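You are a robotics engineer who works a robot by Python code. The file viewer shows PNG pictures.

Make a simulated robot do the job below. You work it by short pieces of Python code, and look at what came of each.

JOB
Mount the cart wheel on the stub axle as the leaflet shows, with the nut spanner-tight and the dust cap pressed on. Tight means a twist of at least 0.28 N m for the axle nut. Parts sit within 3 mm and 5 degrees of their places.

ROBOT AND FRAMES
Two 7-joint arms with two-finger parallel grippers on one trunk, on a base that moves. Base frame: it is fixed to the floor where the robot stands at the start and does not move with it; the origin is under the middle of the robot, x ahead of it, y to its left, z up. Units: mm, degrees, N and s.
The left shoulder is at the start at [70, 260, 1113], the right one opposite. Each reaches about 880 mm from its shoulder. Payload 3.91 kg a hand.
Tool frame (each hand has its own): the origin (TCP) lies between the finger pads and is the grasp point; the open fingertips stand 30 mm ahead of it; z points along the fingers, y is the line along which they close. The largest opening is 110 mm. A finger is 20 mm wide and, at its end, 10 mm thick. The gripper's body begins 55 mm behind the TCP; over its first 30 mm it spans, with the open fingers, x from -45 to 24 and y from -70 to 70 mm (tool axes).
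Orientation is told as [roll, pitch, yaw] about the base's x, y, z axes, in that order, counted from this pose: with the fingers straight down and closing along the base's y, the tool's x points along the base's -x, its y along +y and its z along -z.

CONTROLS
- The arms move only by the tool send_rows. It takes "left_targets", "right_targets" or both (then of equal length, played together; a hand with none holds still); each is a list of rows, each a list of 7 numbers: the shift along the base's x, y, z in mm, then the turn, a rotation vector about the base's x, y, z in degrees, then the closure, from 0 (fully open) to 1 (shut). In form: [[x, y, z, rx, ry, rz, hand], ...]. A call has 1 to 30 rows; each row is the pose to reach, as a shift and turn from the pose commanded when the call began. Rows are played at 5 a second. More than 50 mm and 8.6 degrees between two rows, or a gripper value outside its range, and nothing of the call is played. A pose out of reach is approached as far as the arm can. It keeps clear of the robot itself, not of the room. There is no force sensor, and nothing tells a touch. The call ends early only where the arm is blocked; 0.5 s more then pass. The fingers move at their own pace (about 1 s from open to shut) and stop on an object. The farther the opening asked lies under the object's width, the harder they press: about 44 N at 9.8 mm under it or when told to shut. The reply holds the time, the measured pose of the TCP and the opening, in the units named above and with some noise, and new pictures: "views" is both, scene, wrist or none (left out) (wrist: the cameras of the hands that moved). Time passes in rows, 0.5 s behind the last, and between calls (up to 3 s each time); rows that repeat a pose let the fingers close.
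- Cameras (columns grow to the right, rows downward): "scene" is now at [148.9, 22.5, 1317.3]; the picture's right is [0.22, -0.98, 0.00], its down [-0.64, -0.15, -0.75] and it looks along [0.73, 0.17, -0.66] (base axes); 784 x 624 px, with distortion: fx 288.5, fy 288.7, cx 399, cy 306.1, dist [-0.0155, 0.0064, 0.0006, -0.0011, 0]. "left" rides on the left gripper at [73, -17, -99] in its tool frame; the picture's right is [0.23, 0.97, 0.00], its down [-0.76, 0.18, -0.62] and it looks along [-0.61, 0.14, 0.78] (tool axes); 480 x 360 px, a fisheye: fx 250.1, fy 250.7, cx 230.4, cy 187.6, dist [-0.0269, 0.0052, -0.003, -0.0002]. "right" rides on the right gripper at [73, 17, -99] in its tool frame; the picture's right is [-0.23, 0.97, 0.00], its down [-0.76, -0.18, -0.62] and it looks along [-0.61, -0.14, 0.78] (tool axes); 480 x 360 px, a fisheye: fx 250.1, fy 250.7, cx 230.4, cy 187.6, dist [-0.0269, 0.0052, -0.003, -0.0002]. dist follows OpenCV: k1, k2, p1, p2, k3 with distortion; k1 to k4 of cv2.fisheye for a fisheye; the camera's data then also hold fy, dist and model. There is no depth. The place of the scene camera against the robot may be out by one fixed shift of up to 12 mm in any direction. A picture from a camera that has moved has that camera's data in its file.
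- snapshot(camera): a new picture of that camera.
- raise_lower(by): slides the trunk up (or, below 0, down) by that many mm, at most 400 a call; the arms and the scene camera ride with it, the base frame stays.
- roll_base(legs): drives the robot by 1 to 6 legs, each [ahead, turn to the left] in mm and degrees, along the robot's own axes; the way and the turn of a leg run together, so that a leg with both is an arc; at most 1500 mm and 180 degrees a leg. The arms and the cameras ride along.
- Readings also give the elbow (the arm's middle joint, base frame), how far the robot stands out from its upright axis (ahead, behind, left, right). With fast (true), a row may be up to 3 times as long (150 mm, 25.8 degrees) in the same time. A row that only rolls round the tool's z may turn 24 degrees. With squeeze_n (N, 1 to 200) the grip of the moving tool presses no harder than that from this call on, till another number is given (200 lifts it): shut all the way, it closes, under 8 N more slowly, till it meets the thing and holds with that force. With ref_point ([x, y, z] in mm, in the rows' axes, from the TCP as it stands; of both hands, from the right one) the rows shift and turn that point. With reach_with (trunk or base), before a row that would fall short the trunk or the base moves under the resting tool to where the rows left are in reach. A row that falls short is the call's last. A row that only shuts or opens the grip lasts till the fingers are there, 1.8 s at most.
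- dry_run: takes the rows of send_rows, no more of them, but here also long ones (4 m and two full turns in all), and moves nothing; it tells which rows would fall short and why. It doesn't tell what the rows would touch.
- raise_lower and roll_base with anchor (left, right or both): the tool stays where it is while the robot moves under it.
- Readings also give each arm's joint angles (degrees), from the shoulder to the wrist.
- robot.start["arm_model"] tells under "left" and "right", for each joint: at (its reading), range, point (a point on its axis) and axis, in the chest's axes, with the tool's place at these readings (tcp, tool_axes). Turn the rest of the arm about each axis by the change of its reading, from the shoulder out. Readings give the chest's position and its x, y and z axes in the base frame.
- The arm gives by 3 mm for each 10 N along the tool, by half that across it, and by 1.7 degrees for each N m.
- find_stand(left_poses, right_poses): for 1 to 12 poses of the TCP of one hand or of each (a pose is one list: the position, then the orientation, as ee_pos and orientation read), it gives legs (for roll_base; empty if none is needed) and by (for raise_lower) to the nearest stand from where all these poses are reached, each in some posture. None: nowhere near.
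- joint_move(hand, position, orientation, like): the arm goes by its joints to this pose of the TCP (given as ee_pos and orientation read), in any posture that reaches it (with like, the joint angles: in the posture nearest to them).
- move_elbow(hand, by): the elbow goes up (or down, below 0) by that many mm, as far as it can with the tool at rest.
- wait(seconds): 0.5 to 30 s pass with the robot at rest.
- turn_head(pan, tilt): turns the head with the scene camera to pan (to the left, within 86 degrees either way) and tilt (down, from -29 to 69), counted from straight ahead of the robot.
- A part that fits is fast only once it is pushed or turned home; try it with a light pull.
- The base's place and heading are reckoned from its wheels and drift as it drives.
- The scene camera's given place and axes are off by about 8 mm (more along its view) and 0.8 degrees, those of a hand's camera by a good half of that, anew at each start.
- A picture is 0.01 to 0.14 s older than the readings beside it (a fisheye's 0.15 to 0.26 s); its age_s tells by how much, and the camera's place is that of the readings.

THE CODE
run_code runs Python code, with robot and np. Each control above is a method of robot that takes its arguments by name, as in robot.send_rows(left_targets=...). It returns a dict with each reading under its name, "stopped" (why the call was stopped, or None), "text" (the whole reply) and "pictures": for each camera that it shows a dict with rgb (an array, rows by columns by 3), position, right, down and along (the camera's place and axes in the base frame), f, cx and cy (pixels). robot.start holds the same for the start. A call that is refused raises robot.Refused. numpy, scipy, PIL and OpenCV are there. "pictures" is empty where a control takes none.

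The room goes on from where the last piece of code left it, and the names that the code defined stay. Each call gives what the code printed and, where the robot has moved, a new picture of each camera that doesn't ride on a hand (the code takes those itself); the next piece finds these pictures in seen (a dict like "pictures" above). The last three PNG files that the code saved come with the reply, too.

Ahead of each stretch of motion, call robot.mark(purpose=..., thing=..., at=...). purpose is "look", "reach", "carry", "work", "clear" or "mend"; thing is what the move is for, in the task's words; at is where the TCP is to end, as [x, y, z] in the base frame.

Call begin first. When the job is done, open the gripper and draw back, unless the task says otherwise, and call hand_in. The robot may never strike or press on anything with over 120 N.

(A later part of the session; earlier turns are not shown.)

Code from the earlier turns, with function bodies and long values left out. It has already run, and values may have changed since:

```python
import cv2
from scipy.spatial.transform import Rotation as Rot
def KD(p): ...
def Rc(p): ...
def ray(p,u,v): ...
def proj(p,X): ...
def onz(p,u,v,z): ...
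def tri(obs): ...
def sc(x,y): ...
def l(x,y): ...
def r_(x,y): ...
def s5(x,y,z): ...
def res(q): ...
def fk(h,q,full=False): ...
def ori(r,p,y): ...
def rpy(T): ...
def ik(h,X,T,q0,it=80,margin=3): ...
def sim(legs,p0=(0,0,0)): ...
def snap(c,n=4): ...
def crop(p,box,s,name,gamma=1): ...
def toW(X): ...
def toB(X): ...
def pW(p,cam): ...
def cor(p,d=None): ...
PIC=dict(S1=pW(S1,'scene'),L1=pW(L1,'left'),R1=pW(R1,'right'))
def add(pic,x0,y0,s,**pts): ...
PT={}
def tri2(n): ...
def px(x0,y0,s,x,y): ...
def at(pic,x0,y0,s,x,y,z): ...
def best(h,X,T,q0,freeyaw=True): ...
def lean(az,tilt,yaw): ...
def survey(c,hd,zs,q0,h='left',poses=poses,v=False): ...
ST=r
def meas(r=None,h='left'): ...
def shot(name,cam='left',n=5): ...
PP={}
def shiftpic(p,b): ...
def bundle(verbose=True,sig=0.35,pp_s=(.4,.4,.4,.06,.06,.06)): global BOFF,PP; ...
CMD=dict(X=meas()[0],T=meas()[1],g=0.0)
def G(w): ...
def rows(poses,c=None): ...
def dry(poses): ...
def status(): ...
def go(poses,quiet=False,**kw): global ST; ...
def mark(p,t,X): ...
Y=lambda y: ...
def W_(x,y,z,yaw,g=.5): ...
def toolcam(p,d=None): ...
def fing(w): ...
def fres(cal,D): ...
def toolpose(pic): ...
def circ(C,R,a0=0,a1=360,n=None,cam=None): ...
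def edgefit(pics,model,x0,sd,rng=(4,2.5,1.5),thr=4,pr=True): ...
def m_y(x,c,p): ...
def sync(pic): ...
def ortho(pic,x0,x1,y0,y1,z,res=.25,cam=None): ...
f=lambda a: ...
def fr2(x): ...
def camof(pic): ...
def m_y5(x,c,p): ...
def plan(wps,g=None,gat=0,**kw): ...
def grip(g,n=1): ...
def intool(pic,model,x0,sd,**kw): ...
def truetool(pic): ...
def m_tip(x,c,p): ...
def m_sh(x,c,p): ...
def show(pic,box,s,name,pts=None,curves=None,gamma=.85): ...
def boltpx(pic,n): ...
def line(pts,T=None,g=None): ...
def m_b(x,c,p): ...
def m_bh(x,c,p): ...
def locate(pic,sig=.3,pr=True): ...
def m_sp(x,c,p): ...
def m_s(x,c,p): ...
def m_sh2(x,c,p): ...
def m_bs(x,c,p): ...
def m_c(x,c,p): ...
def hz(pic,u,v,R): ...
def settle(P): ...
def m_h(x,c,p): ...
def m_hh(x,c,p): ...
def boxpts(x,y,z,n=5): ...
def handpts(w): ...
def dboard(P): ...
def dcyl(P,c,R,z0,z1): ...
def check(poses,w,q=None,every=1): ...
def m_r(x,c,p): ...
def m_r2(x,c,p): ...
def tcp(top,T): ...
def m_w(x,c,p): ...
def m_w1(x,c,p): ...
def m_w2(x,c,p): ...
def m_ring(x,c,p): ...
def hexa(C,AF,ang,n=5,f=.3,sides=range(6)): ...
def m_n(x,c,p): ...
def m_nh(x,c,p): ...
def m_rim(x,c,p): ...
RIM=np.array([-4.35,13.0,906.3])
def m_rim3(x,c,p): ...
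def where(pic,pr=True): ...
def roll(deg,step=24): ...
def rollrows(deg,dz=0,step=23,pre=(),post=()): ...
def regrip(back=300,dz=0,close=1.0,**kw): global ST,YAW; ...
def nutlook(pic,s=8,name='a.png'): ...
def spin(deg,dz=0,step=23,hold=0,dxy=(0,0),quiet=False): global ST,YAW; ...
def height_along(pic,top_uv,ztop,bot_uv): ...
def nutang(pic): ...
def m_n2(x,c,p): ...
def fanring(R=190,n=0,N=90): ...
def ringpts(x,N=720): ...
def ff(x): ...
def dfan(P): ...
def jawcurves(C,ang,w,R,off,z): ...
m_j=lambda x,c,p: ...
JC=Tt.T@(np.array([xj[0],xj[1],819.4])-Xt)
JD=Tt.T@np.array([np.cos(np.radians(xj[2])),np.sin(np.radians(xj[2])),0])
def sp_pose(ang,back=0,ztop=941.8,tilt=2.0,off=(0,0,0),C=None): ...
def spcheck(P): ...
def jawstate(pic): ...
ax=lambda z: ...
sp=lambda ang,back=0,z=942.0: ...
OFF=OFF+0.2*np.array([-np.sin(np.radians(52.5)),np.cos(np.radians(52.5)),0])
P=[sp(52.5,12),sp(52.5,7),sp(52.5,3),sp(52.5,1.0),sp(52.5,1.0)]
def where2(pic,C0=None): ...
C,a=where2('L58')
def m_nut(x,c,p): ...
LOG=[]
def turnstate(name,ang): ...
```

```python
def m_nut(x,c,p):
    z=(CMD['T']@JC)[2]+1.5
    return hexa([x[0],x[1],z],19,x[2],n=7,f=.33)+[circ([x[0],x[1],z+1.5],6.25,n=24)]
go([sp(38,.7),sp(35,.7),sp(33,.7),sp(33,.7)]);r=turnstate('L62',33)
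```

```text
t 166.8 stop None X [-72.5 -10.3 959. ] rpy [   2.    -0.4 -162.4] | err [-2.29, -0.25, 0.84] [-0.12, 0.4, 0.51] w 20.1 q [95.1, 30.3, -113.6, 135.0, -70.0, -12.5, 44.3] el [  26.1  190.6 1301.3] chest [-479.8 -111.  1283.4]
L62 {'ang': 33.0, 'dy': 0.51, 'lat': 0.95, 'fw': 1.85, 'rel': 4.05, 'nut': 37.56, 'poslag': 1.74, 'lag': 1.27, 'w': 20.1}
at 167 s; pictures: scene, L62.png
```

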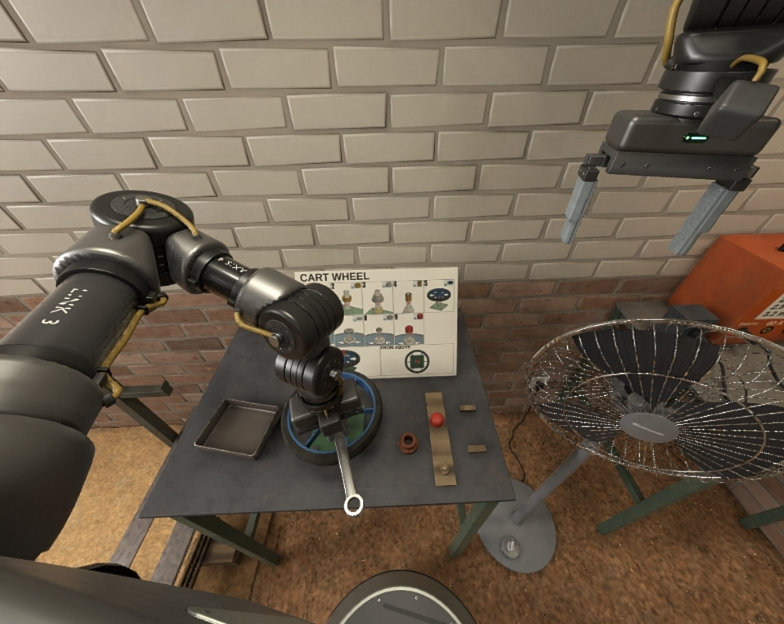

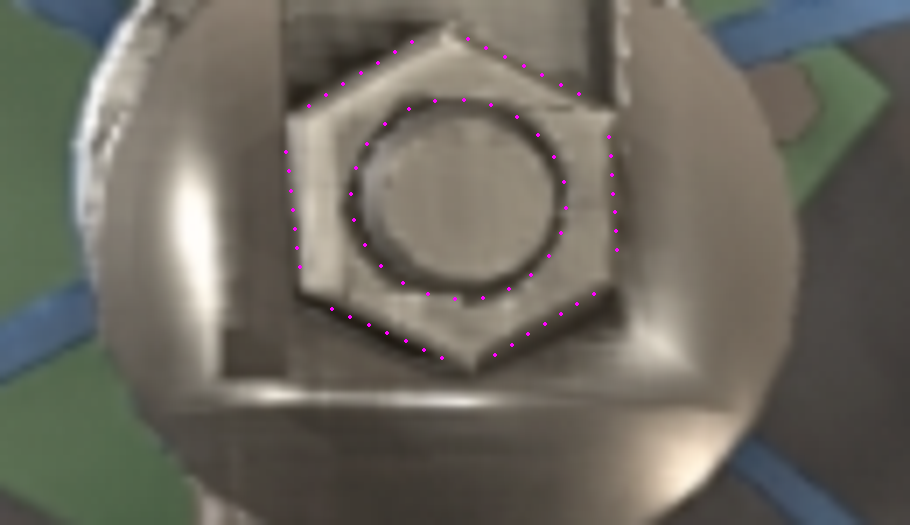

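```python
go([sp(31,.7),sp(29,.7),sp(28,.7),sp(28,.7)]);r=turnstate('L63',28);show('L63',(200,0,330,75),7,'a.png');show('L63',(0,0,480,360),2,'b.png')
```

```text
t 167.9 stop None X [-74.2  -5.2 959.2] rpy [   1.9   -0.6 -167.8] | err [-2.12, -1.22, 1.04] [-0.03, 0.62, 0.11] w 20.1 q [95.0, 31.4, -113.6, 135.7, -70.1, -12.5, 38.6] el [  27.9  198.7 1302. ] chest [-482.4 -110.8 1283.4]
L63 {'ang': 28.0, 'dy': 0.22, 'lat': 1.34, 'fw': 1.35, 'rel': -0.35, 'nut': 27.87, 'poslag': 2.34, 'lag': 1.29, 'w': 20.1}
at 168 s; pictures: scene, L63.png, a.png, b.png
```

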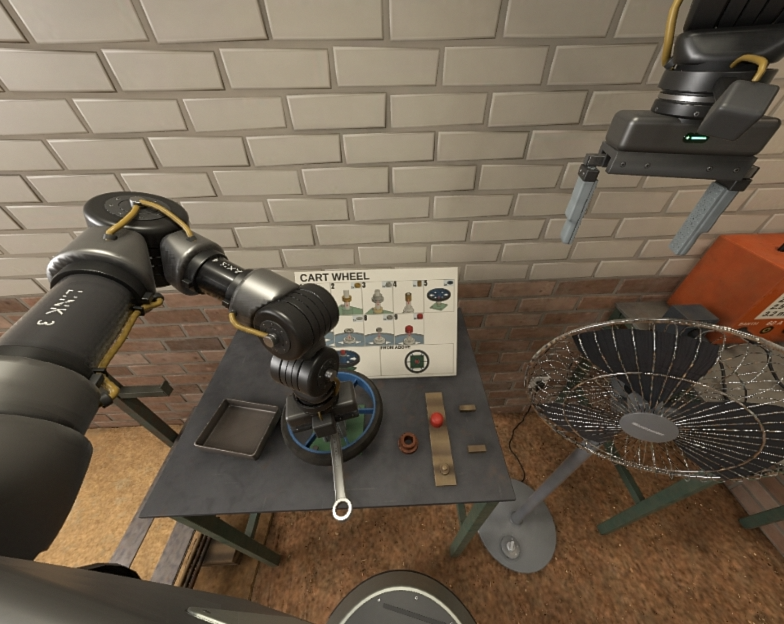

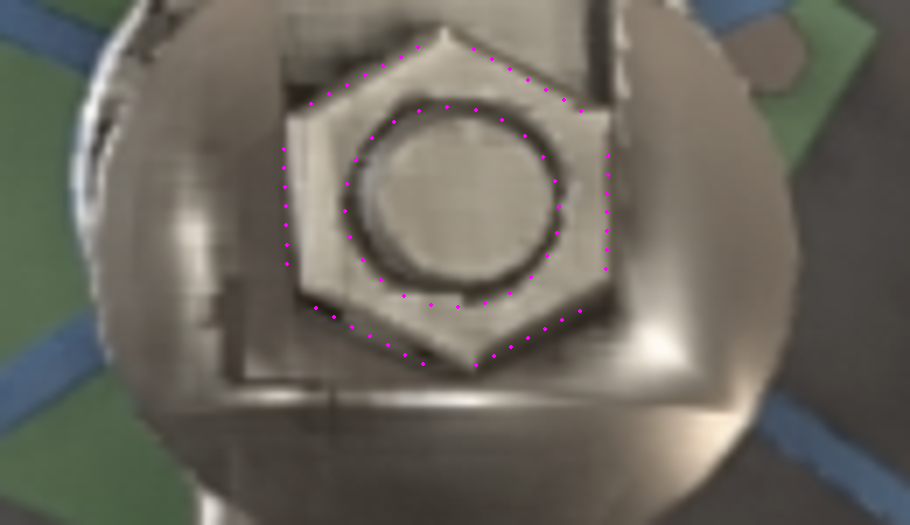

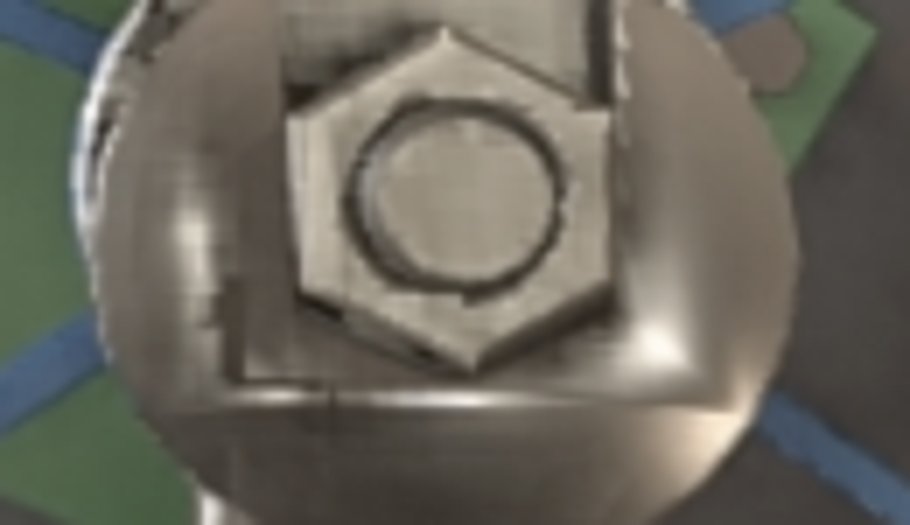

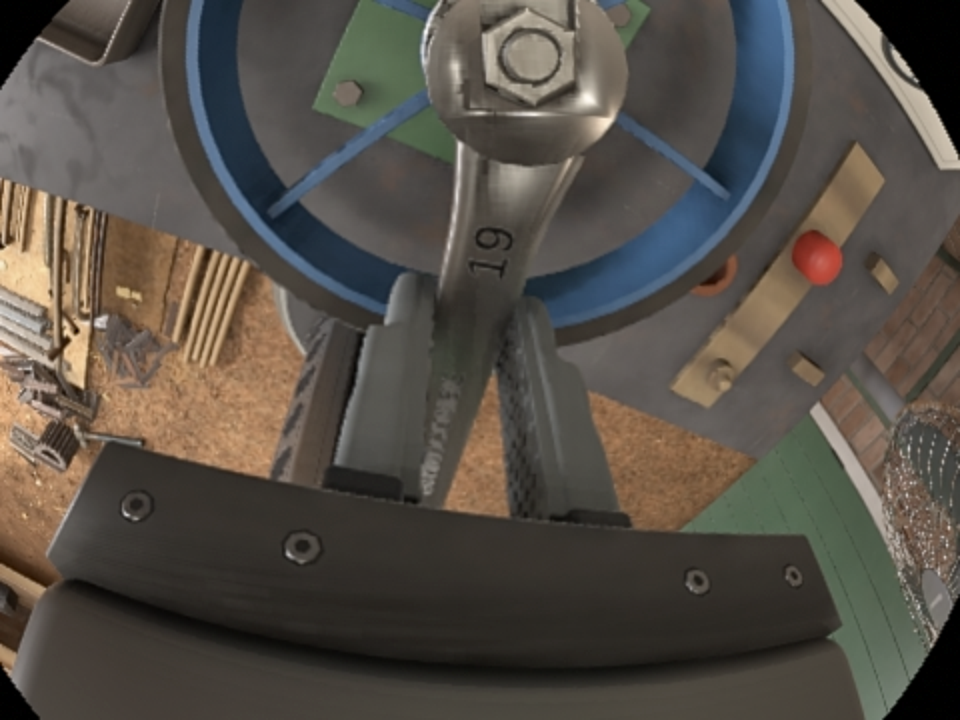

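```python
def m_head(x,c,p):
    T=CMD['T'];C=T@JC;d=T@JD;a0=np.degrees(np.arctan2(d[1],d[0]));Rz=Rot.from_euler('z',x[0],degrees=True).as_matrix()
    C=Rz@C+d*x[1];cs=jawcurves(C,a0+x[0],19.36,21.63,1.8,C[2]);dd=Rz@d;dd[2]=0
    return [circ(C-dd*1.8,21.63,a0+100,a0+138,10),circ(C-dd*1.8,21.63,a0-138,a0-75,16),cs[-1]]
def twist(name):
    x=intool(name,m_head,[0.4,0],[2,1],rng=(2.5,1.5,1.2),pr=False);print(name,'twist in grip',np.round(x,2).tolist());return x
go([sp(26,.7),sp(23,.7),sp(21,.7),sp(21,.7)]);r=turnstate('L64',21);twist('L64');show('L64',(200,0,330,75),7,'a.png')
sv=CMD['T'].copy()
for nm in ['L55','L56','L59','L60','L61','L62','L63']: twist(nm)
```

```text
t 168.9 stop None X [-76.4   3.5 958.7] rpy [   1.9   -0.6 -174.4] | err [-2.64, -1.13, 0.54] [0.04, 0.62, 0.51] w 20.1 q [94.8, 32.9, -113.6, 136.5, -70.3, -12.6, 31.1] el [  23.6  208.8 1297.7] chest [-482.1 -110.4 1283.4]
L64 {'ang': 21.0, 'dy': 0.4, 'lat': 1.33, 'fw': 1.24, 'rel': 2.21, 'nut': 23.6, 'poslag': 1.64, 'lag': 1.46, 'w': 20.1}
L64 twist in grip [0.78, 0.11]
L55 twist in grip [0.05, 0.11]
L56 twist in grip [-0.02, 0.1]
L59 twist in grip [0.04, 0.06]
L60 twist in grip [0.38, 0.1]
L61 twist in grip [0.38, 0.08]
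L62 twist in grip [0.59, 0.15]
L63 twist in grip [0.72, 0.1]
at 169 s; pictures: scene, L64.png, a.png
```

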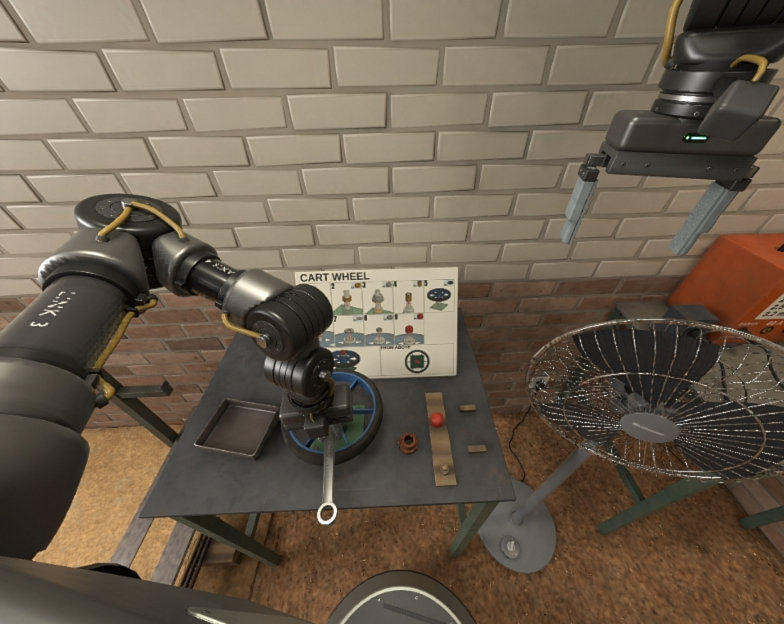

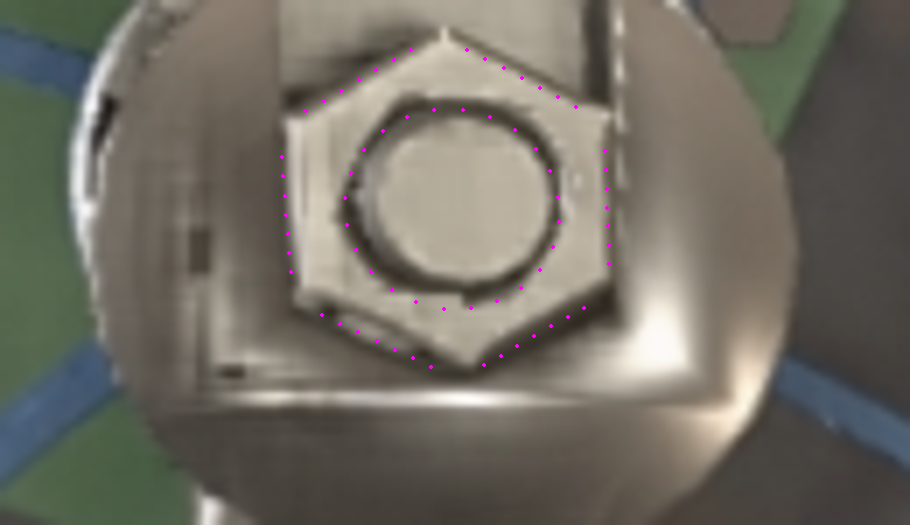

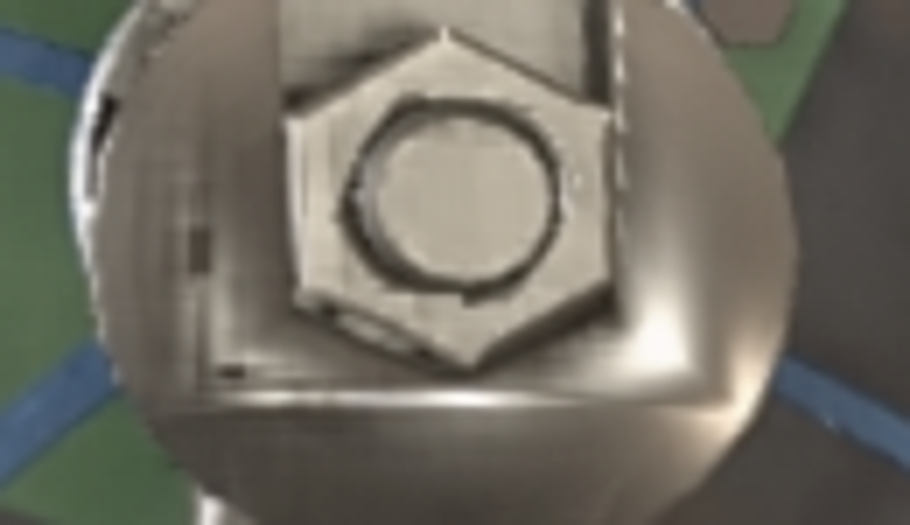

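```python
go([sp(19,.7),sp(15.5,.7),sp(13,.7),sp(13,.7)]);r=turnstate('L65',13);twist('L65');show('L65',(200,0,330,75),7,'a.png')
```

```text
t 170.1 stop None X [-77.   12.8 959.4] rpy [  2.   -0.4 177.3] | err [-2.71, -1.93, 1.24] [0.02, 0.41, 0.21] w 20.1 q [94.6, 34.9, -113.5, 137.3, -70.7, -12.7, 21.7] el [  20.5  222.2 1297.1] chest [-482.3 -110.8 1283.4]
L65 {'ang': 13.0, 'dy': 0.17, 'lat': 1.33, 'fw': 1.21, 'rel': 3.23, 'nut': 16.4, 'poslag': -0.14, 'lag': 1.24, 'w': 20.1}
L65 twist in grip [0.9, 0.05]
at 170 s; pictures: scene, L65.png, a.png
```

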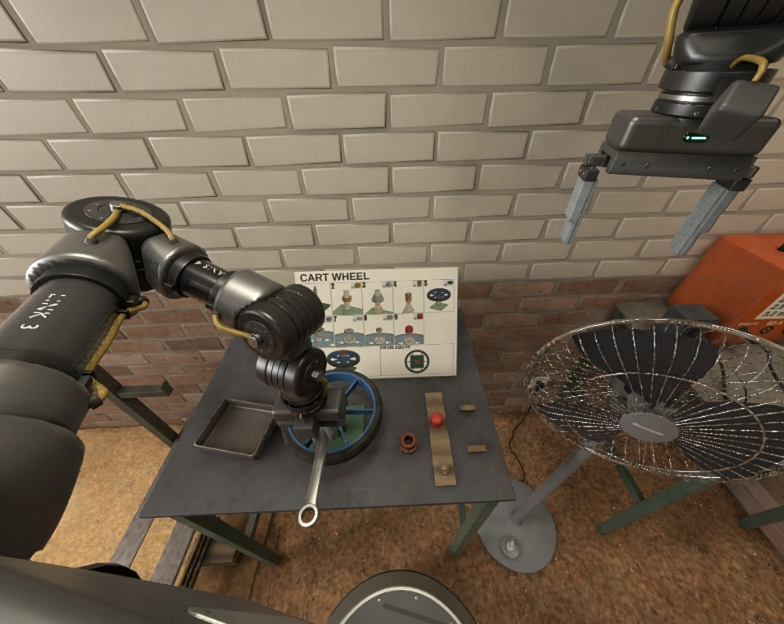

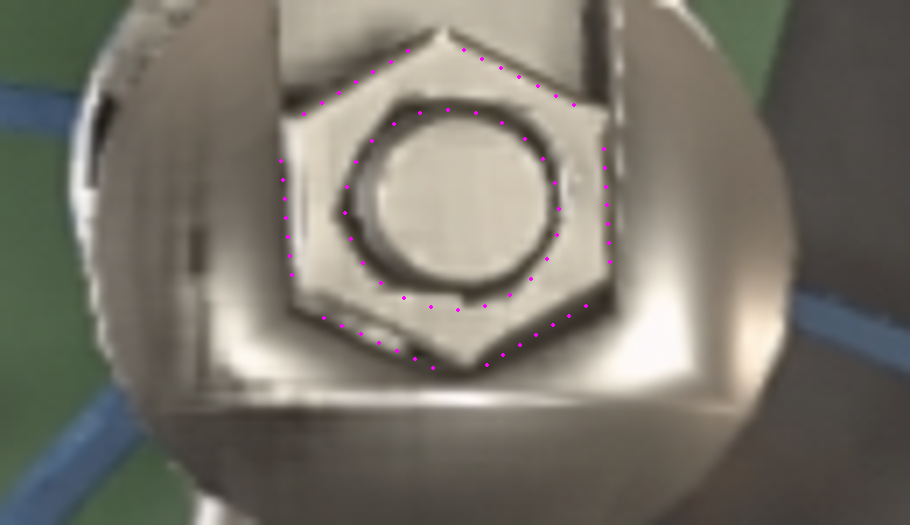

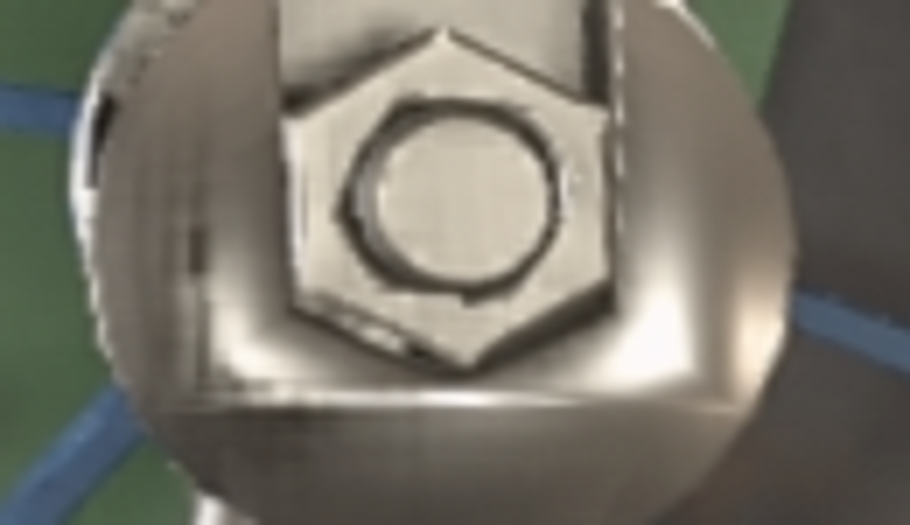

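```python
go([sp(10.5,.7),sp(6.5,.7),sp(4,.7),sp(4,.7)]);r=turnstate('L66',4);twist('L66');show('L66',(200,0,330,75),7,'a.png');show('L66',(0,0,480,360),2,'b.png')
```

```text
t 171.1 stop None X [-76.   23.7 959. ] rpy [  2.   -0.5 168.4] | err [-2.7, -2.29, 0.84] [0.11, 0.5, 0.31] w 20.1 q [95.2, 37.0, -114.3, 137.8, -70.2, -12.5, 11.1] el [  18.5  235.9 1297.5] chest [-481.5 -110.3 1283.1]
L66 {'ang': 4.0, 'dy': 0.36, 'lat': 1.45, 'fw': 1.18, 'rel': 3.01, 'nut': 7.37, 'poslag': 1.71, 'lag': 1.53, 'w': 20.1}
L66 twist in grip [1.06, 0.09]
at 171 s; pictures: scene, L66.png, a.png, b.png
```

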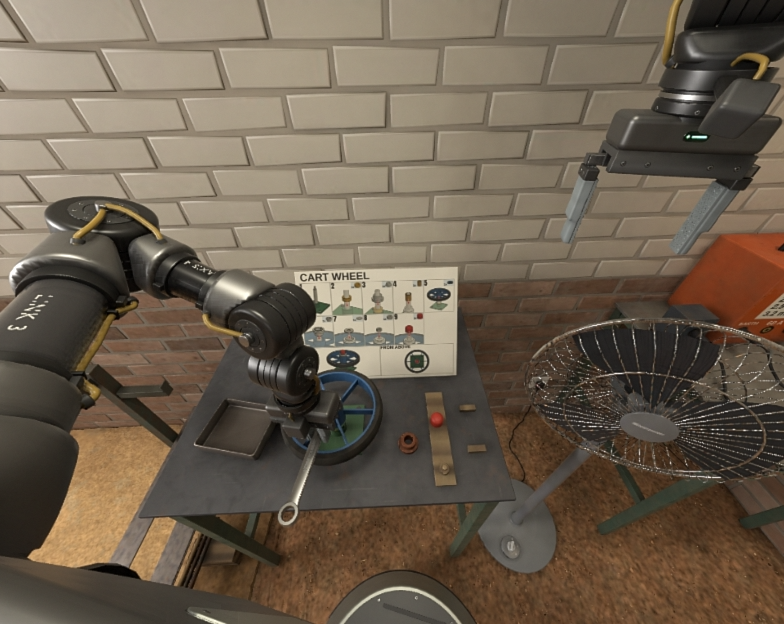

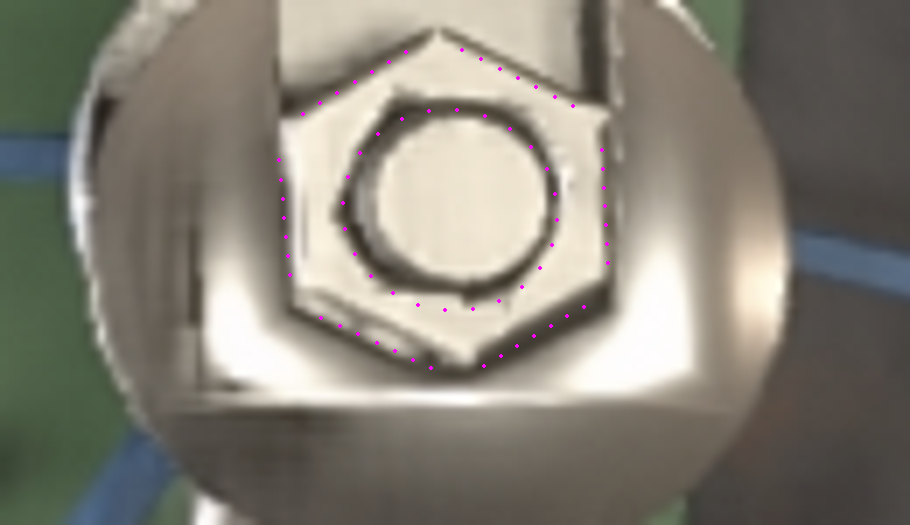

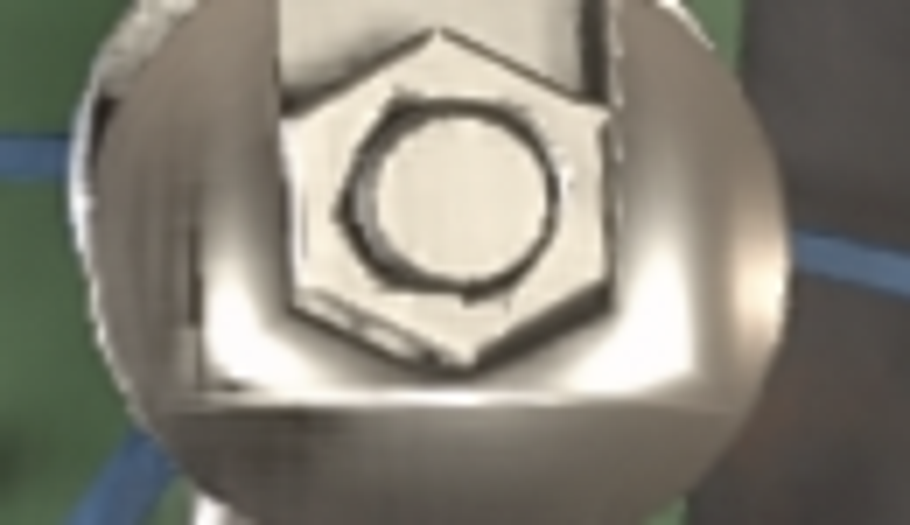

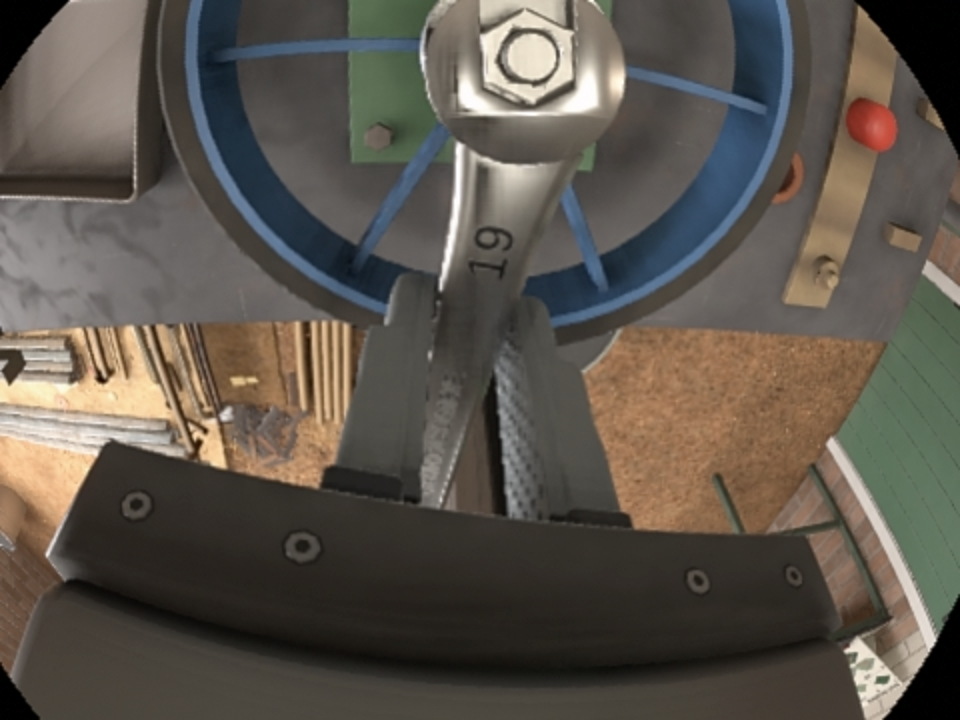

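```python
go([sp(1.5,.7),sp(-3,.7),sp(-6,.7),sp(-6,.7)]);r=turnstate('L67',-6);twist('L67');show('L67',(200,0,330,75),7,'a.png');show('L67',(0,0,480,360),2,'b.png')
```

```text
t 172.3 stop None X [-73.3  37.  959. ] rpy [  2.2  -0.3 158.5] | err [-3.14, -1.11, 0.84] [-0.07, 0.37, 0.41] w 20.1 q [95.0, 39.7, -114.0, 137.8, -70.6, -12.1, -1.4] el [  10.6  253.7 1298.3] chest [-481.6 -110.1 1283. ]
L67 {'ang': -6.0, 'dy': 0.41, 'lat': 1.67, 'fw': 1.23, 'rel': 3.74, 'nut': -1.85, 'poslag': 0.93, 'lag': 1.75, 'w': 20.1}
L67 twist in grip [1.24, 0.12]
at 172 s; pictures: scene, L67.png, a.png, b.png
```

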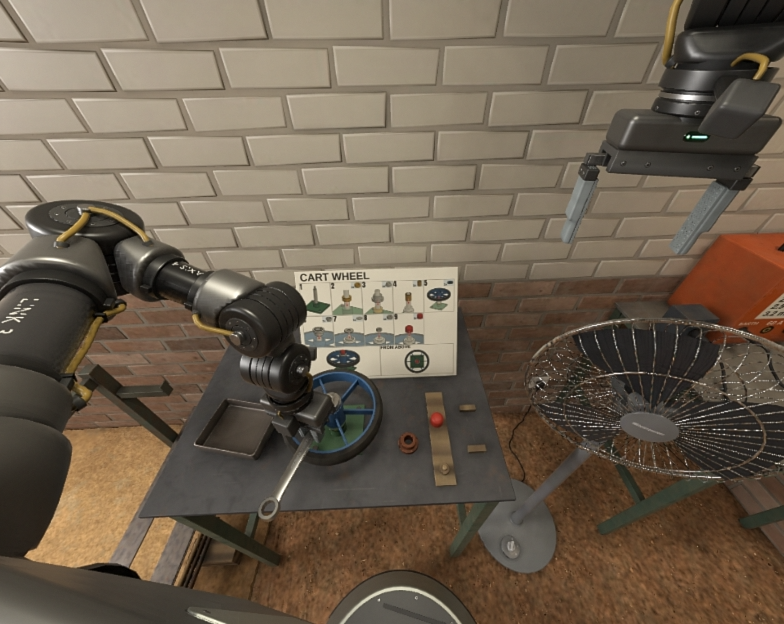

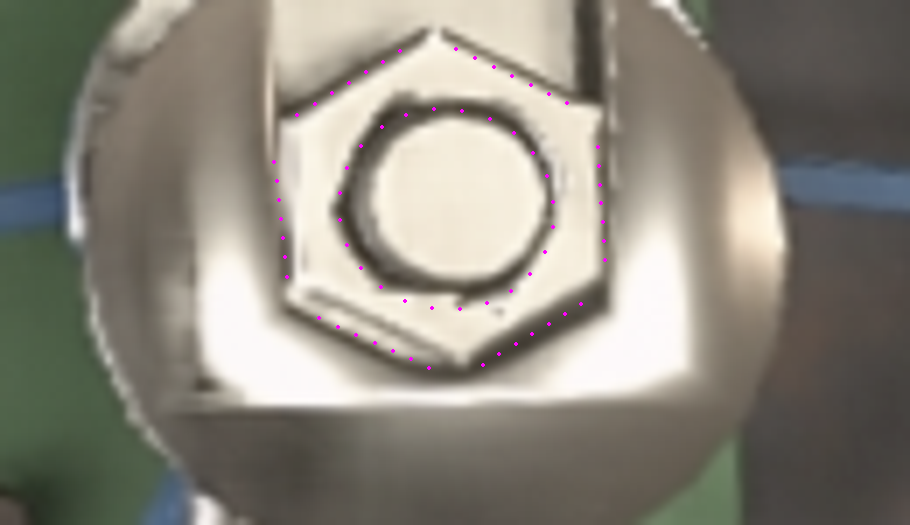

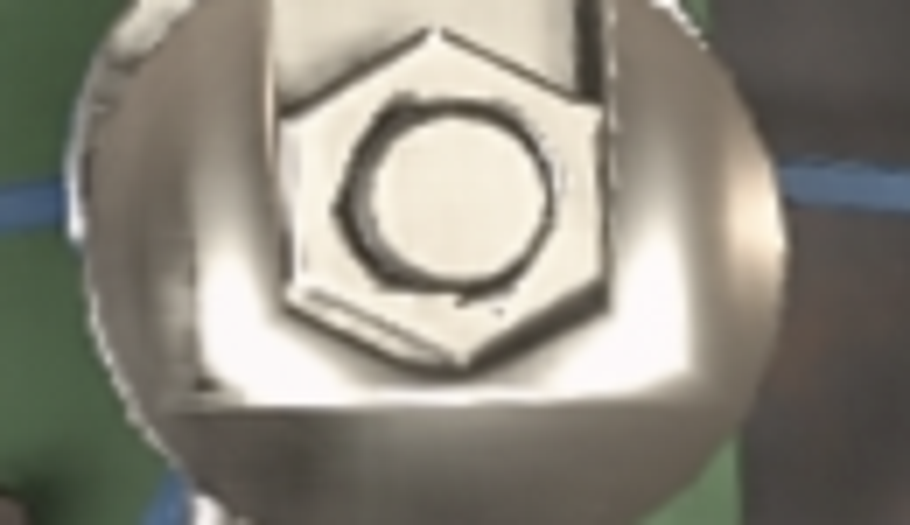

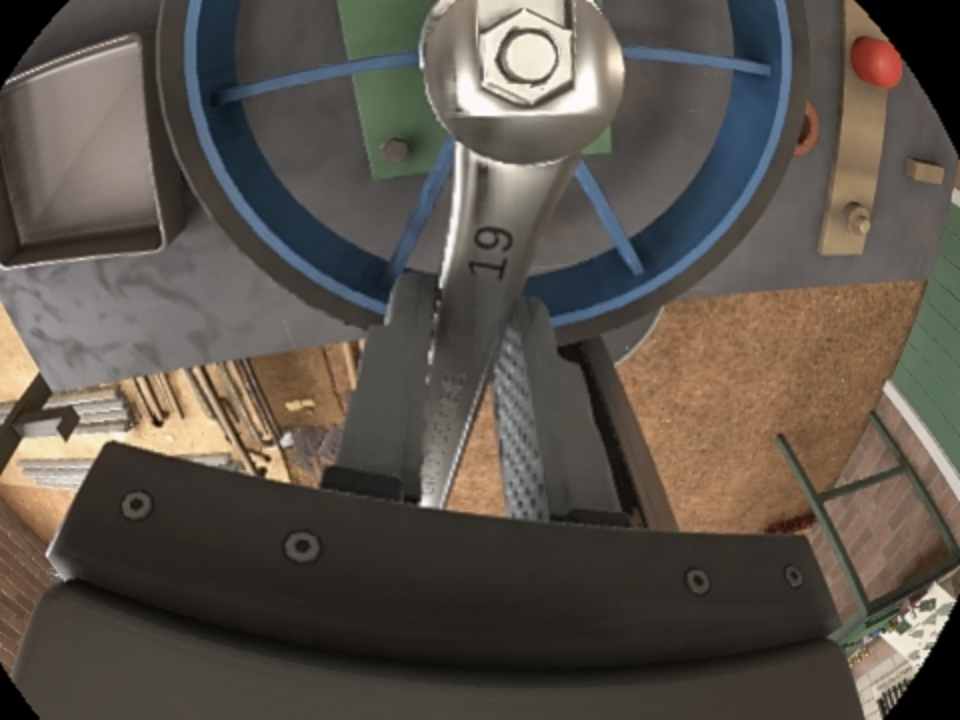

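```python
go([sp(-4.5,.7),sp(-3,.7),sp(-3,.7)]);r=turnstate('L68',-3);twist('L68');show('L68',(200,0,330,75),7,'a.png')
def relpose(p0,p1,mask_extra=None):
    """motion of the camera between two pictures from the still rim, bench and floor"""
    g=[cv2.cvtColor(PIC[p]['rgb'].astype(np.uint8),cv2.COLOR_RGB2GRAY) for p in(p0,p1)]
    return g
for p in ['L59','L66','L67','L68']:
    PP.pop(p,None)
show('L67',(60,0,480,180),2.5,'b.png',pts={k:PT[k] for k in['bNL','pNL','pNR','sNL','sNR']});show('L68',(60,0,480,180),2.5,'c.png',pts={k:PT[k] for k in['bNL','pNL','pNR','sNL','sNR']})
```

```text
t 173.0 stop None X [-74.5  34.7 958.8] rpy [  2.1  -0.6 160.5] | err [-3.17, 0.15, 0.64] [0.11, 0.61, -0.49] w 20.1 q [95.0, 39.0, -113.9, 137.8, -70.7, -11.9, 1.4] el [  12.2  248.3 1296.4] chest [-480.3 -110.  1283.3]
L68 {'ang': -3.0, 'dy': -0.43, 'lat': 1.22, 'fw': 1.17, 'rel': 1.46, 'nut': -1.97, 'poslag': -0.2, 'lag': 0.55, 'w': 20.1}
L68 twist in grip [0.9, 0.16]
at 173 s; pictures: scene, a.png, b.png, c.png
```

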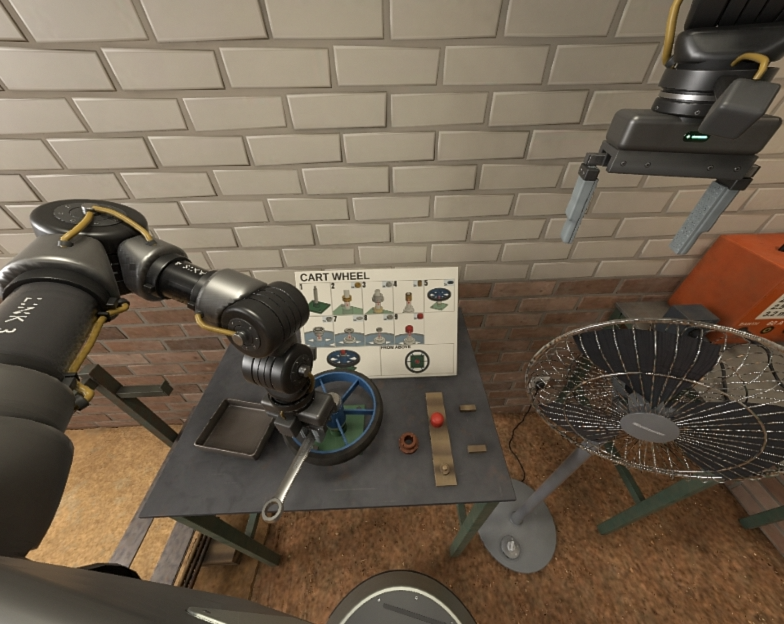

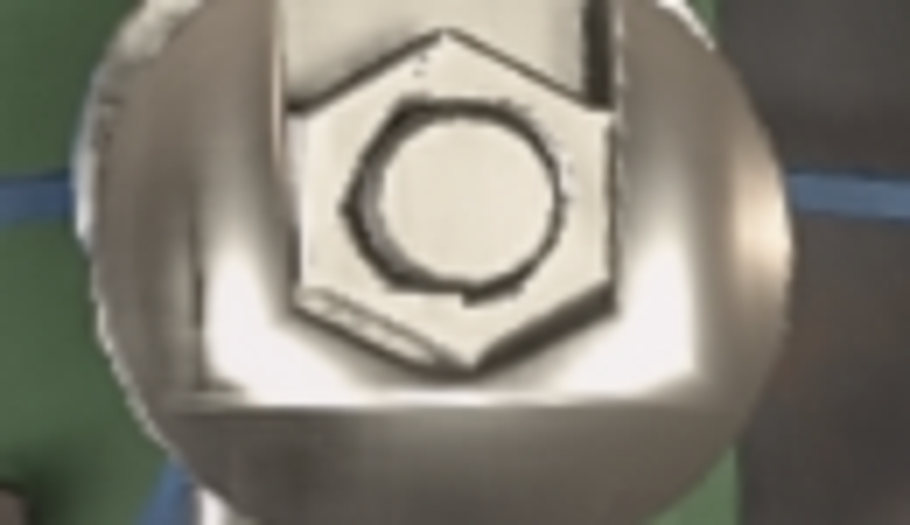

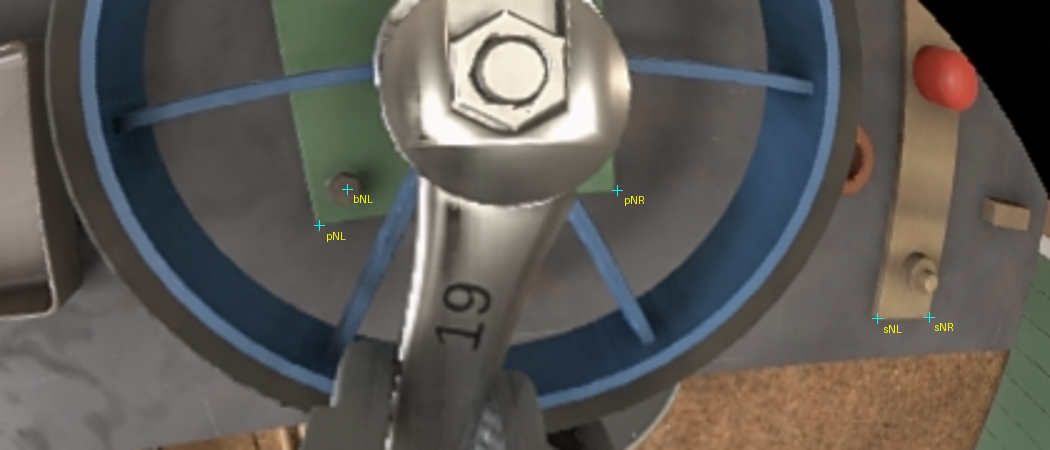

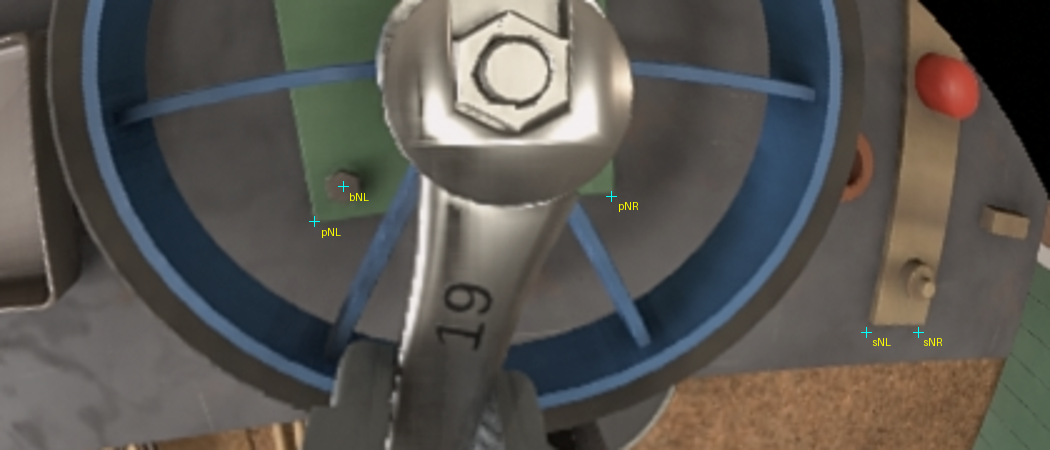

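```python
r=turnstate('L69',-3);twist('L69');show('L69',(200,0,330,75),7,'a.png');show('L69',(60,0,480,180),2.5,'c.png',pts={k:PT[k] for k in['bNL','pNL','pNR','sNL','sNR']})
```

```text
L69 {'ang': -3.0, 'dy': -0.43, 'lat': 1.22, 'fw': 1.18, 'rel': 1.69, 'nut': -1.74, 'poslag': -0.2, 'lag': 0.55, 'w': 20.1}
L69 twist in grip [0.9, 0.17]
at 173 s; pictures: L69.png, a.png, c.png
```

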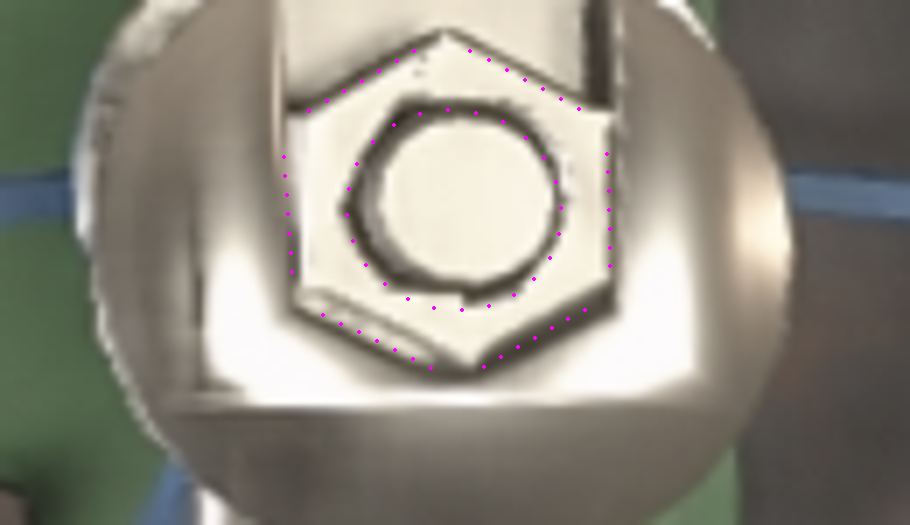

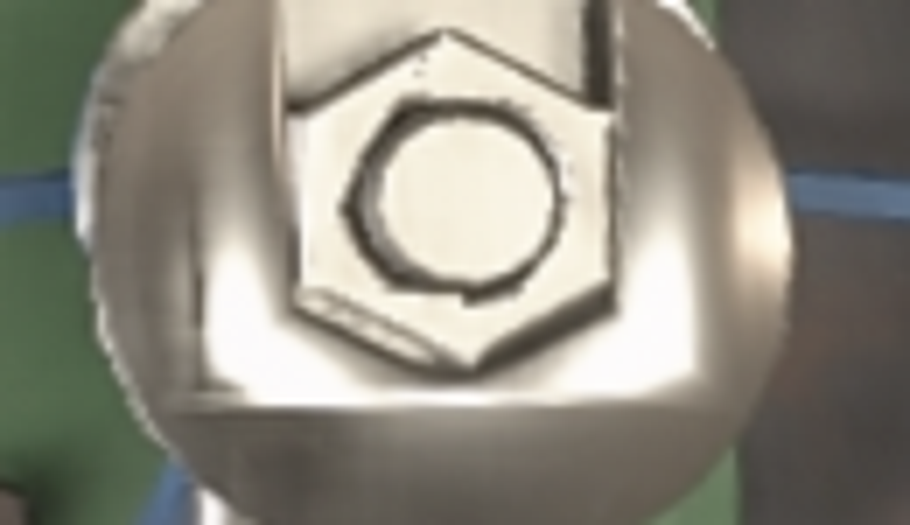

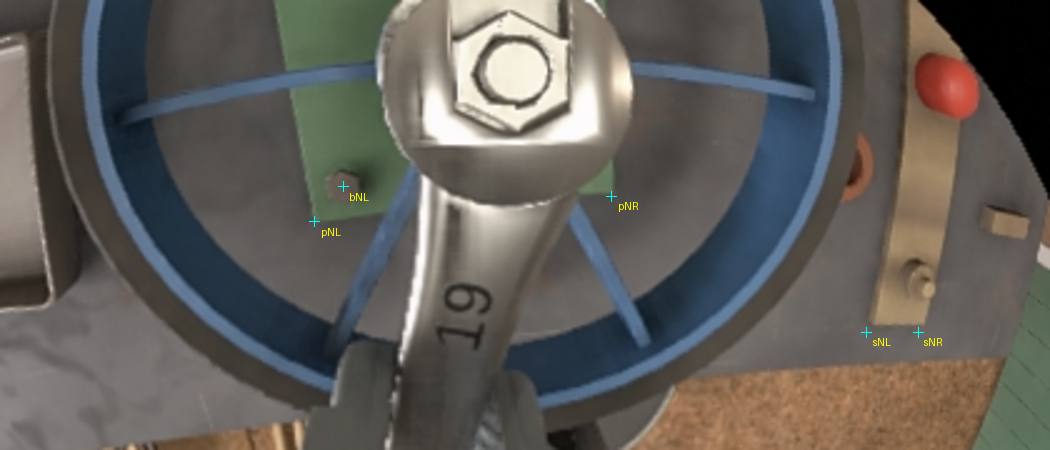

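```python
ST=robot.wait(seconds=0.5);status()
r=turnstate('L70',-3);twist('L70');show('L70',(200,0,330,75),7,'a.png');show('L70',(60,0,480,180),2.5,'c.png',pts={k:PT[k] for k in['bNL','pNL','pNR','sNL','sNR']})
print([(k,PIC[k].get('age_s')) for k in ['L59','L60','L61','L62','L63','L64','L65','L66','L67','L68','L70']])
```

```text
t 173.5 stop None X [-74.4  34.6 958.8] rpy [  2.3  -0.6 160.5] | err [-3.13, 0.06, 0.64] [-0.08, 0.68, -0.49] w 20.1 q [95.0, 39.0, -113.9, 137.9, -70.7, -11.9, 1.4] el [  12.2  248.3 1296.4] chest [-480.3 -110.  1283.3]
L70 {'ang': -3.0, 'dy': -0.44, 'lat': 1.19, 'fw': 1.11, 'rel': 0.83, 'nut': -2.62, 'poslag': -0.12, 'lag': 0.51, 'w': 20.1}
L70 twist in grip [0.86, 0.16]
[('L59', 0.217), ('L60', 0.205), ('L61', 0.192), ('L62', 0.196), ('L63', 0.201), ('L64', 0.221), ('L65', 0.193), ('L66', 0.214), ('L67', 0.203), ('L68', 0.206), ('L70', 0.218)]
at 173 s; pictures: scene, L70.png, a.png, c.png
```

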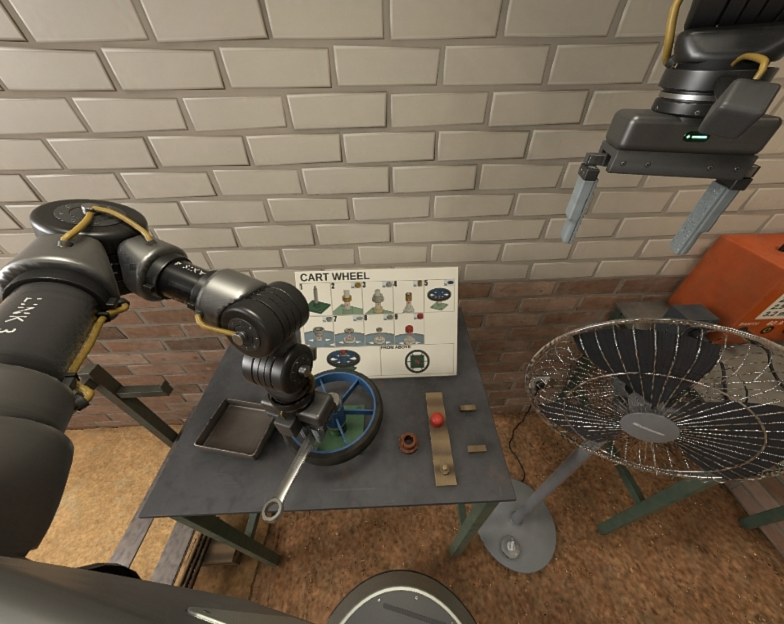

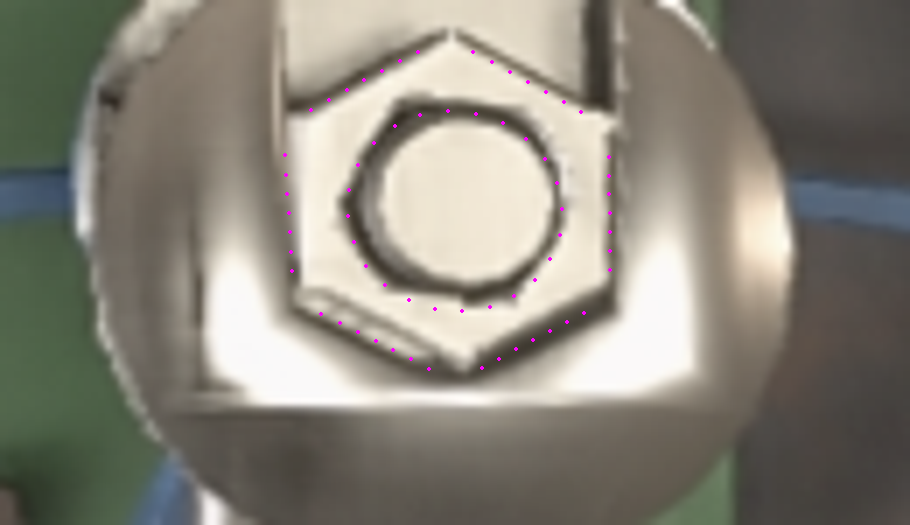

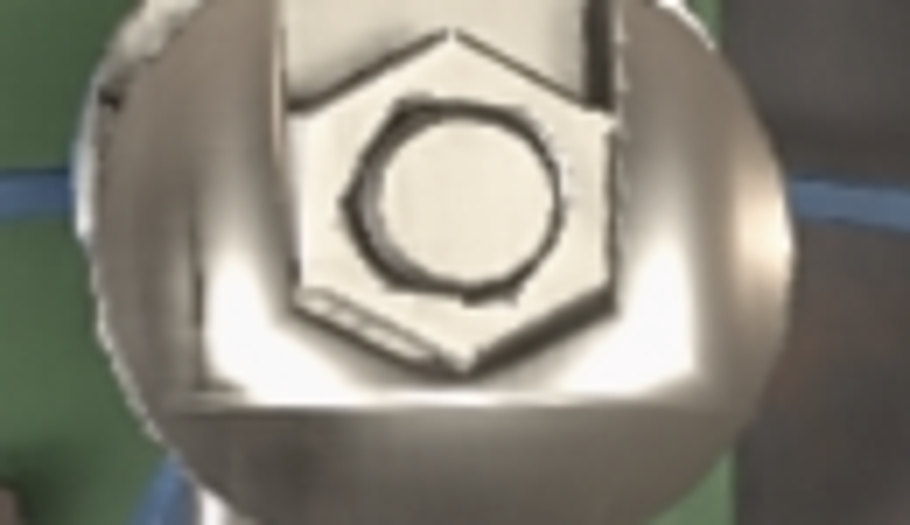

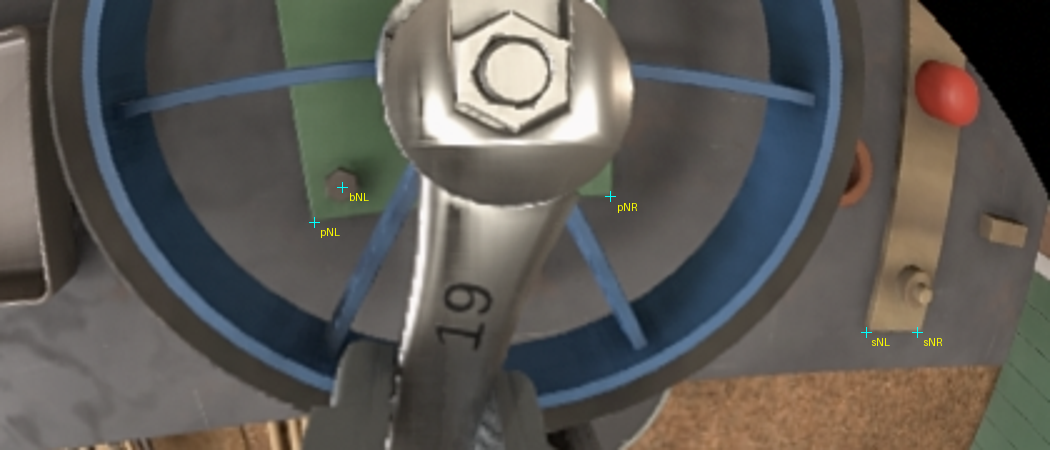

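```python
def step(a0,a1,name):
    n=4 if abs(a1-a0)>11 else 3
    w=np.ones(n);w[0]=w[-1]=.65;A=a0+(a1-a0)*np.cumsum(w)/w.sum()
    go([sp(a,.7) for a in A]+[sp(a1,.7)]*2);r=turnstate(name,a1);x=twist(name);print('   geometric lag %.2f'%(x[0]+r['dy']));return x[0]+r['dy']
mark('work','tighten the axle nut with the spanner',sp(-40,0.7)[0])
lag=step(-3,-16,'L71')
if lag<2.4: lag=step(-16,-26,'L72')
```

```text
t 174.8 stop None X [-69.1  49.1 959.6] rpy [  2.2  -0.3 148.3] | err [-4.17, -0.42, 1.44] [-0.0, 0.37, 0.31] w 20.1 q [95.7, 41.8, -114.7, 137.4, -70.4, -11.5, -14.1] el [   9.2  266.4 1298.8] chest [-481.2 -111.7 1281.7]
L71 {'ang': -16.0, 'dy': 0.33, 'lat': 1.73, 'fw': 1.17, 'rel': 2.5, 'nut': -13.17, 'poslag': 1.02, 'lag': 1.72, 'w': 20.1}
L71 twist in grip [1.13, -0.01]
   geometric lag 1.46
t 175.8 stop None X [-61.1  58.5 958.1] rpy [  2.3  -0.6 138.6] | err [-3.36, -1.43, -0.06] [0.18, 0.66, 0.51] w 20.1 q [95.8, 44.0, -114.4, 136.0, -70.8, -10.0, -27.3] el [   2.6  281.6 1296.8] chest [-481.5 -111.8 1281.6]
L72 {'ang': -26.0, 'dy': 0.4, 'lat': 1.78, 'fw': 1.2, 'rel': 2.66, 'nut': -22.95, 'poslag': 0.79, 'lag': 1.83, 'w': 20.1}
L72 twist in grip [1.11, -0.03]
   geometric lag 1.51
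at 176 s; pictures: scene, L71.png, L72.png
```

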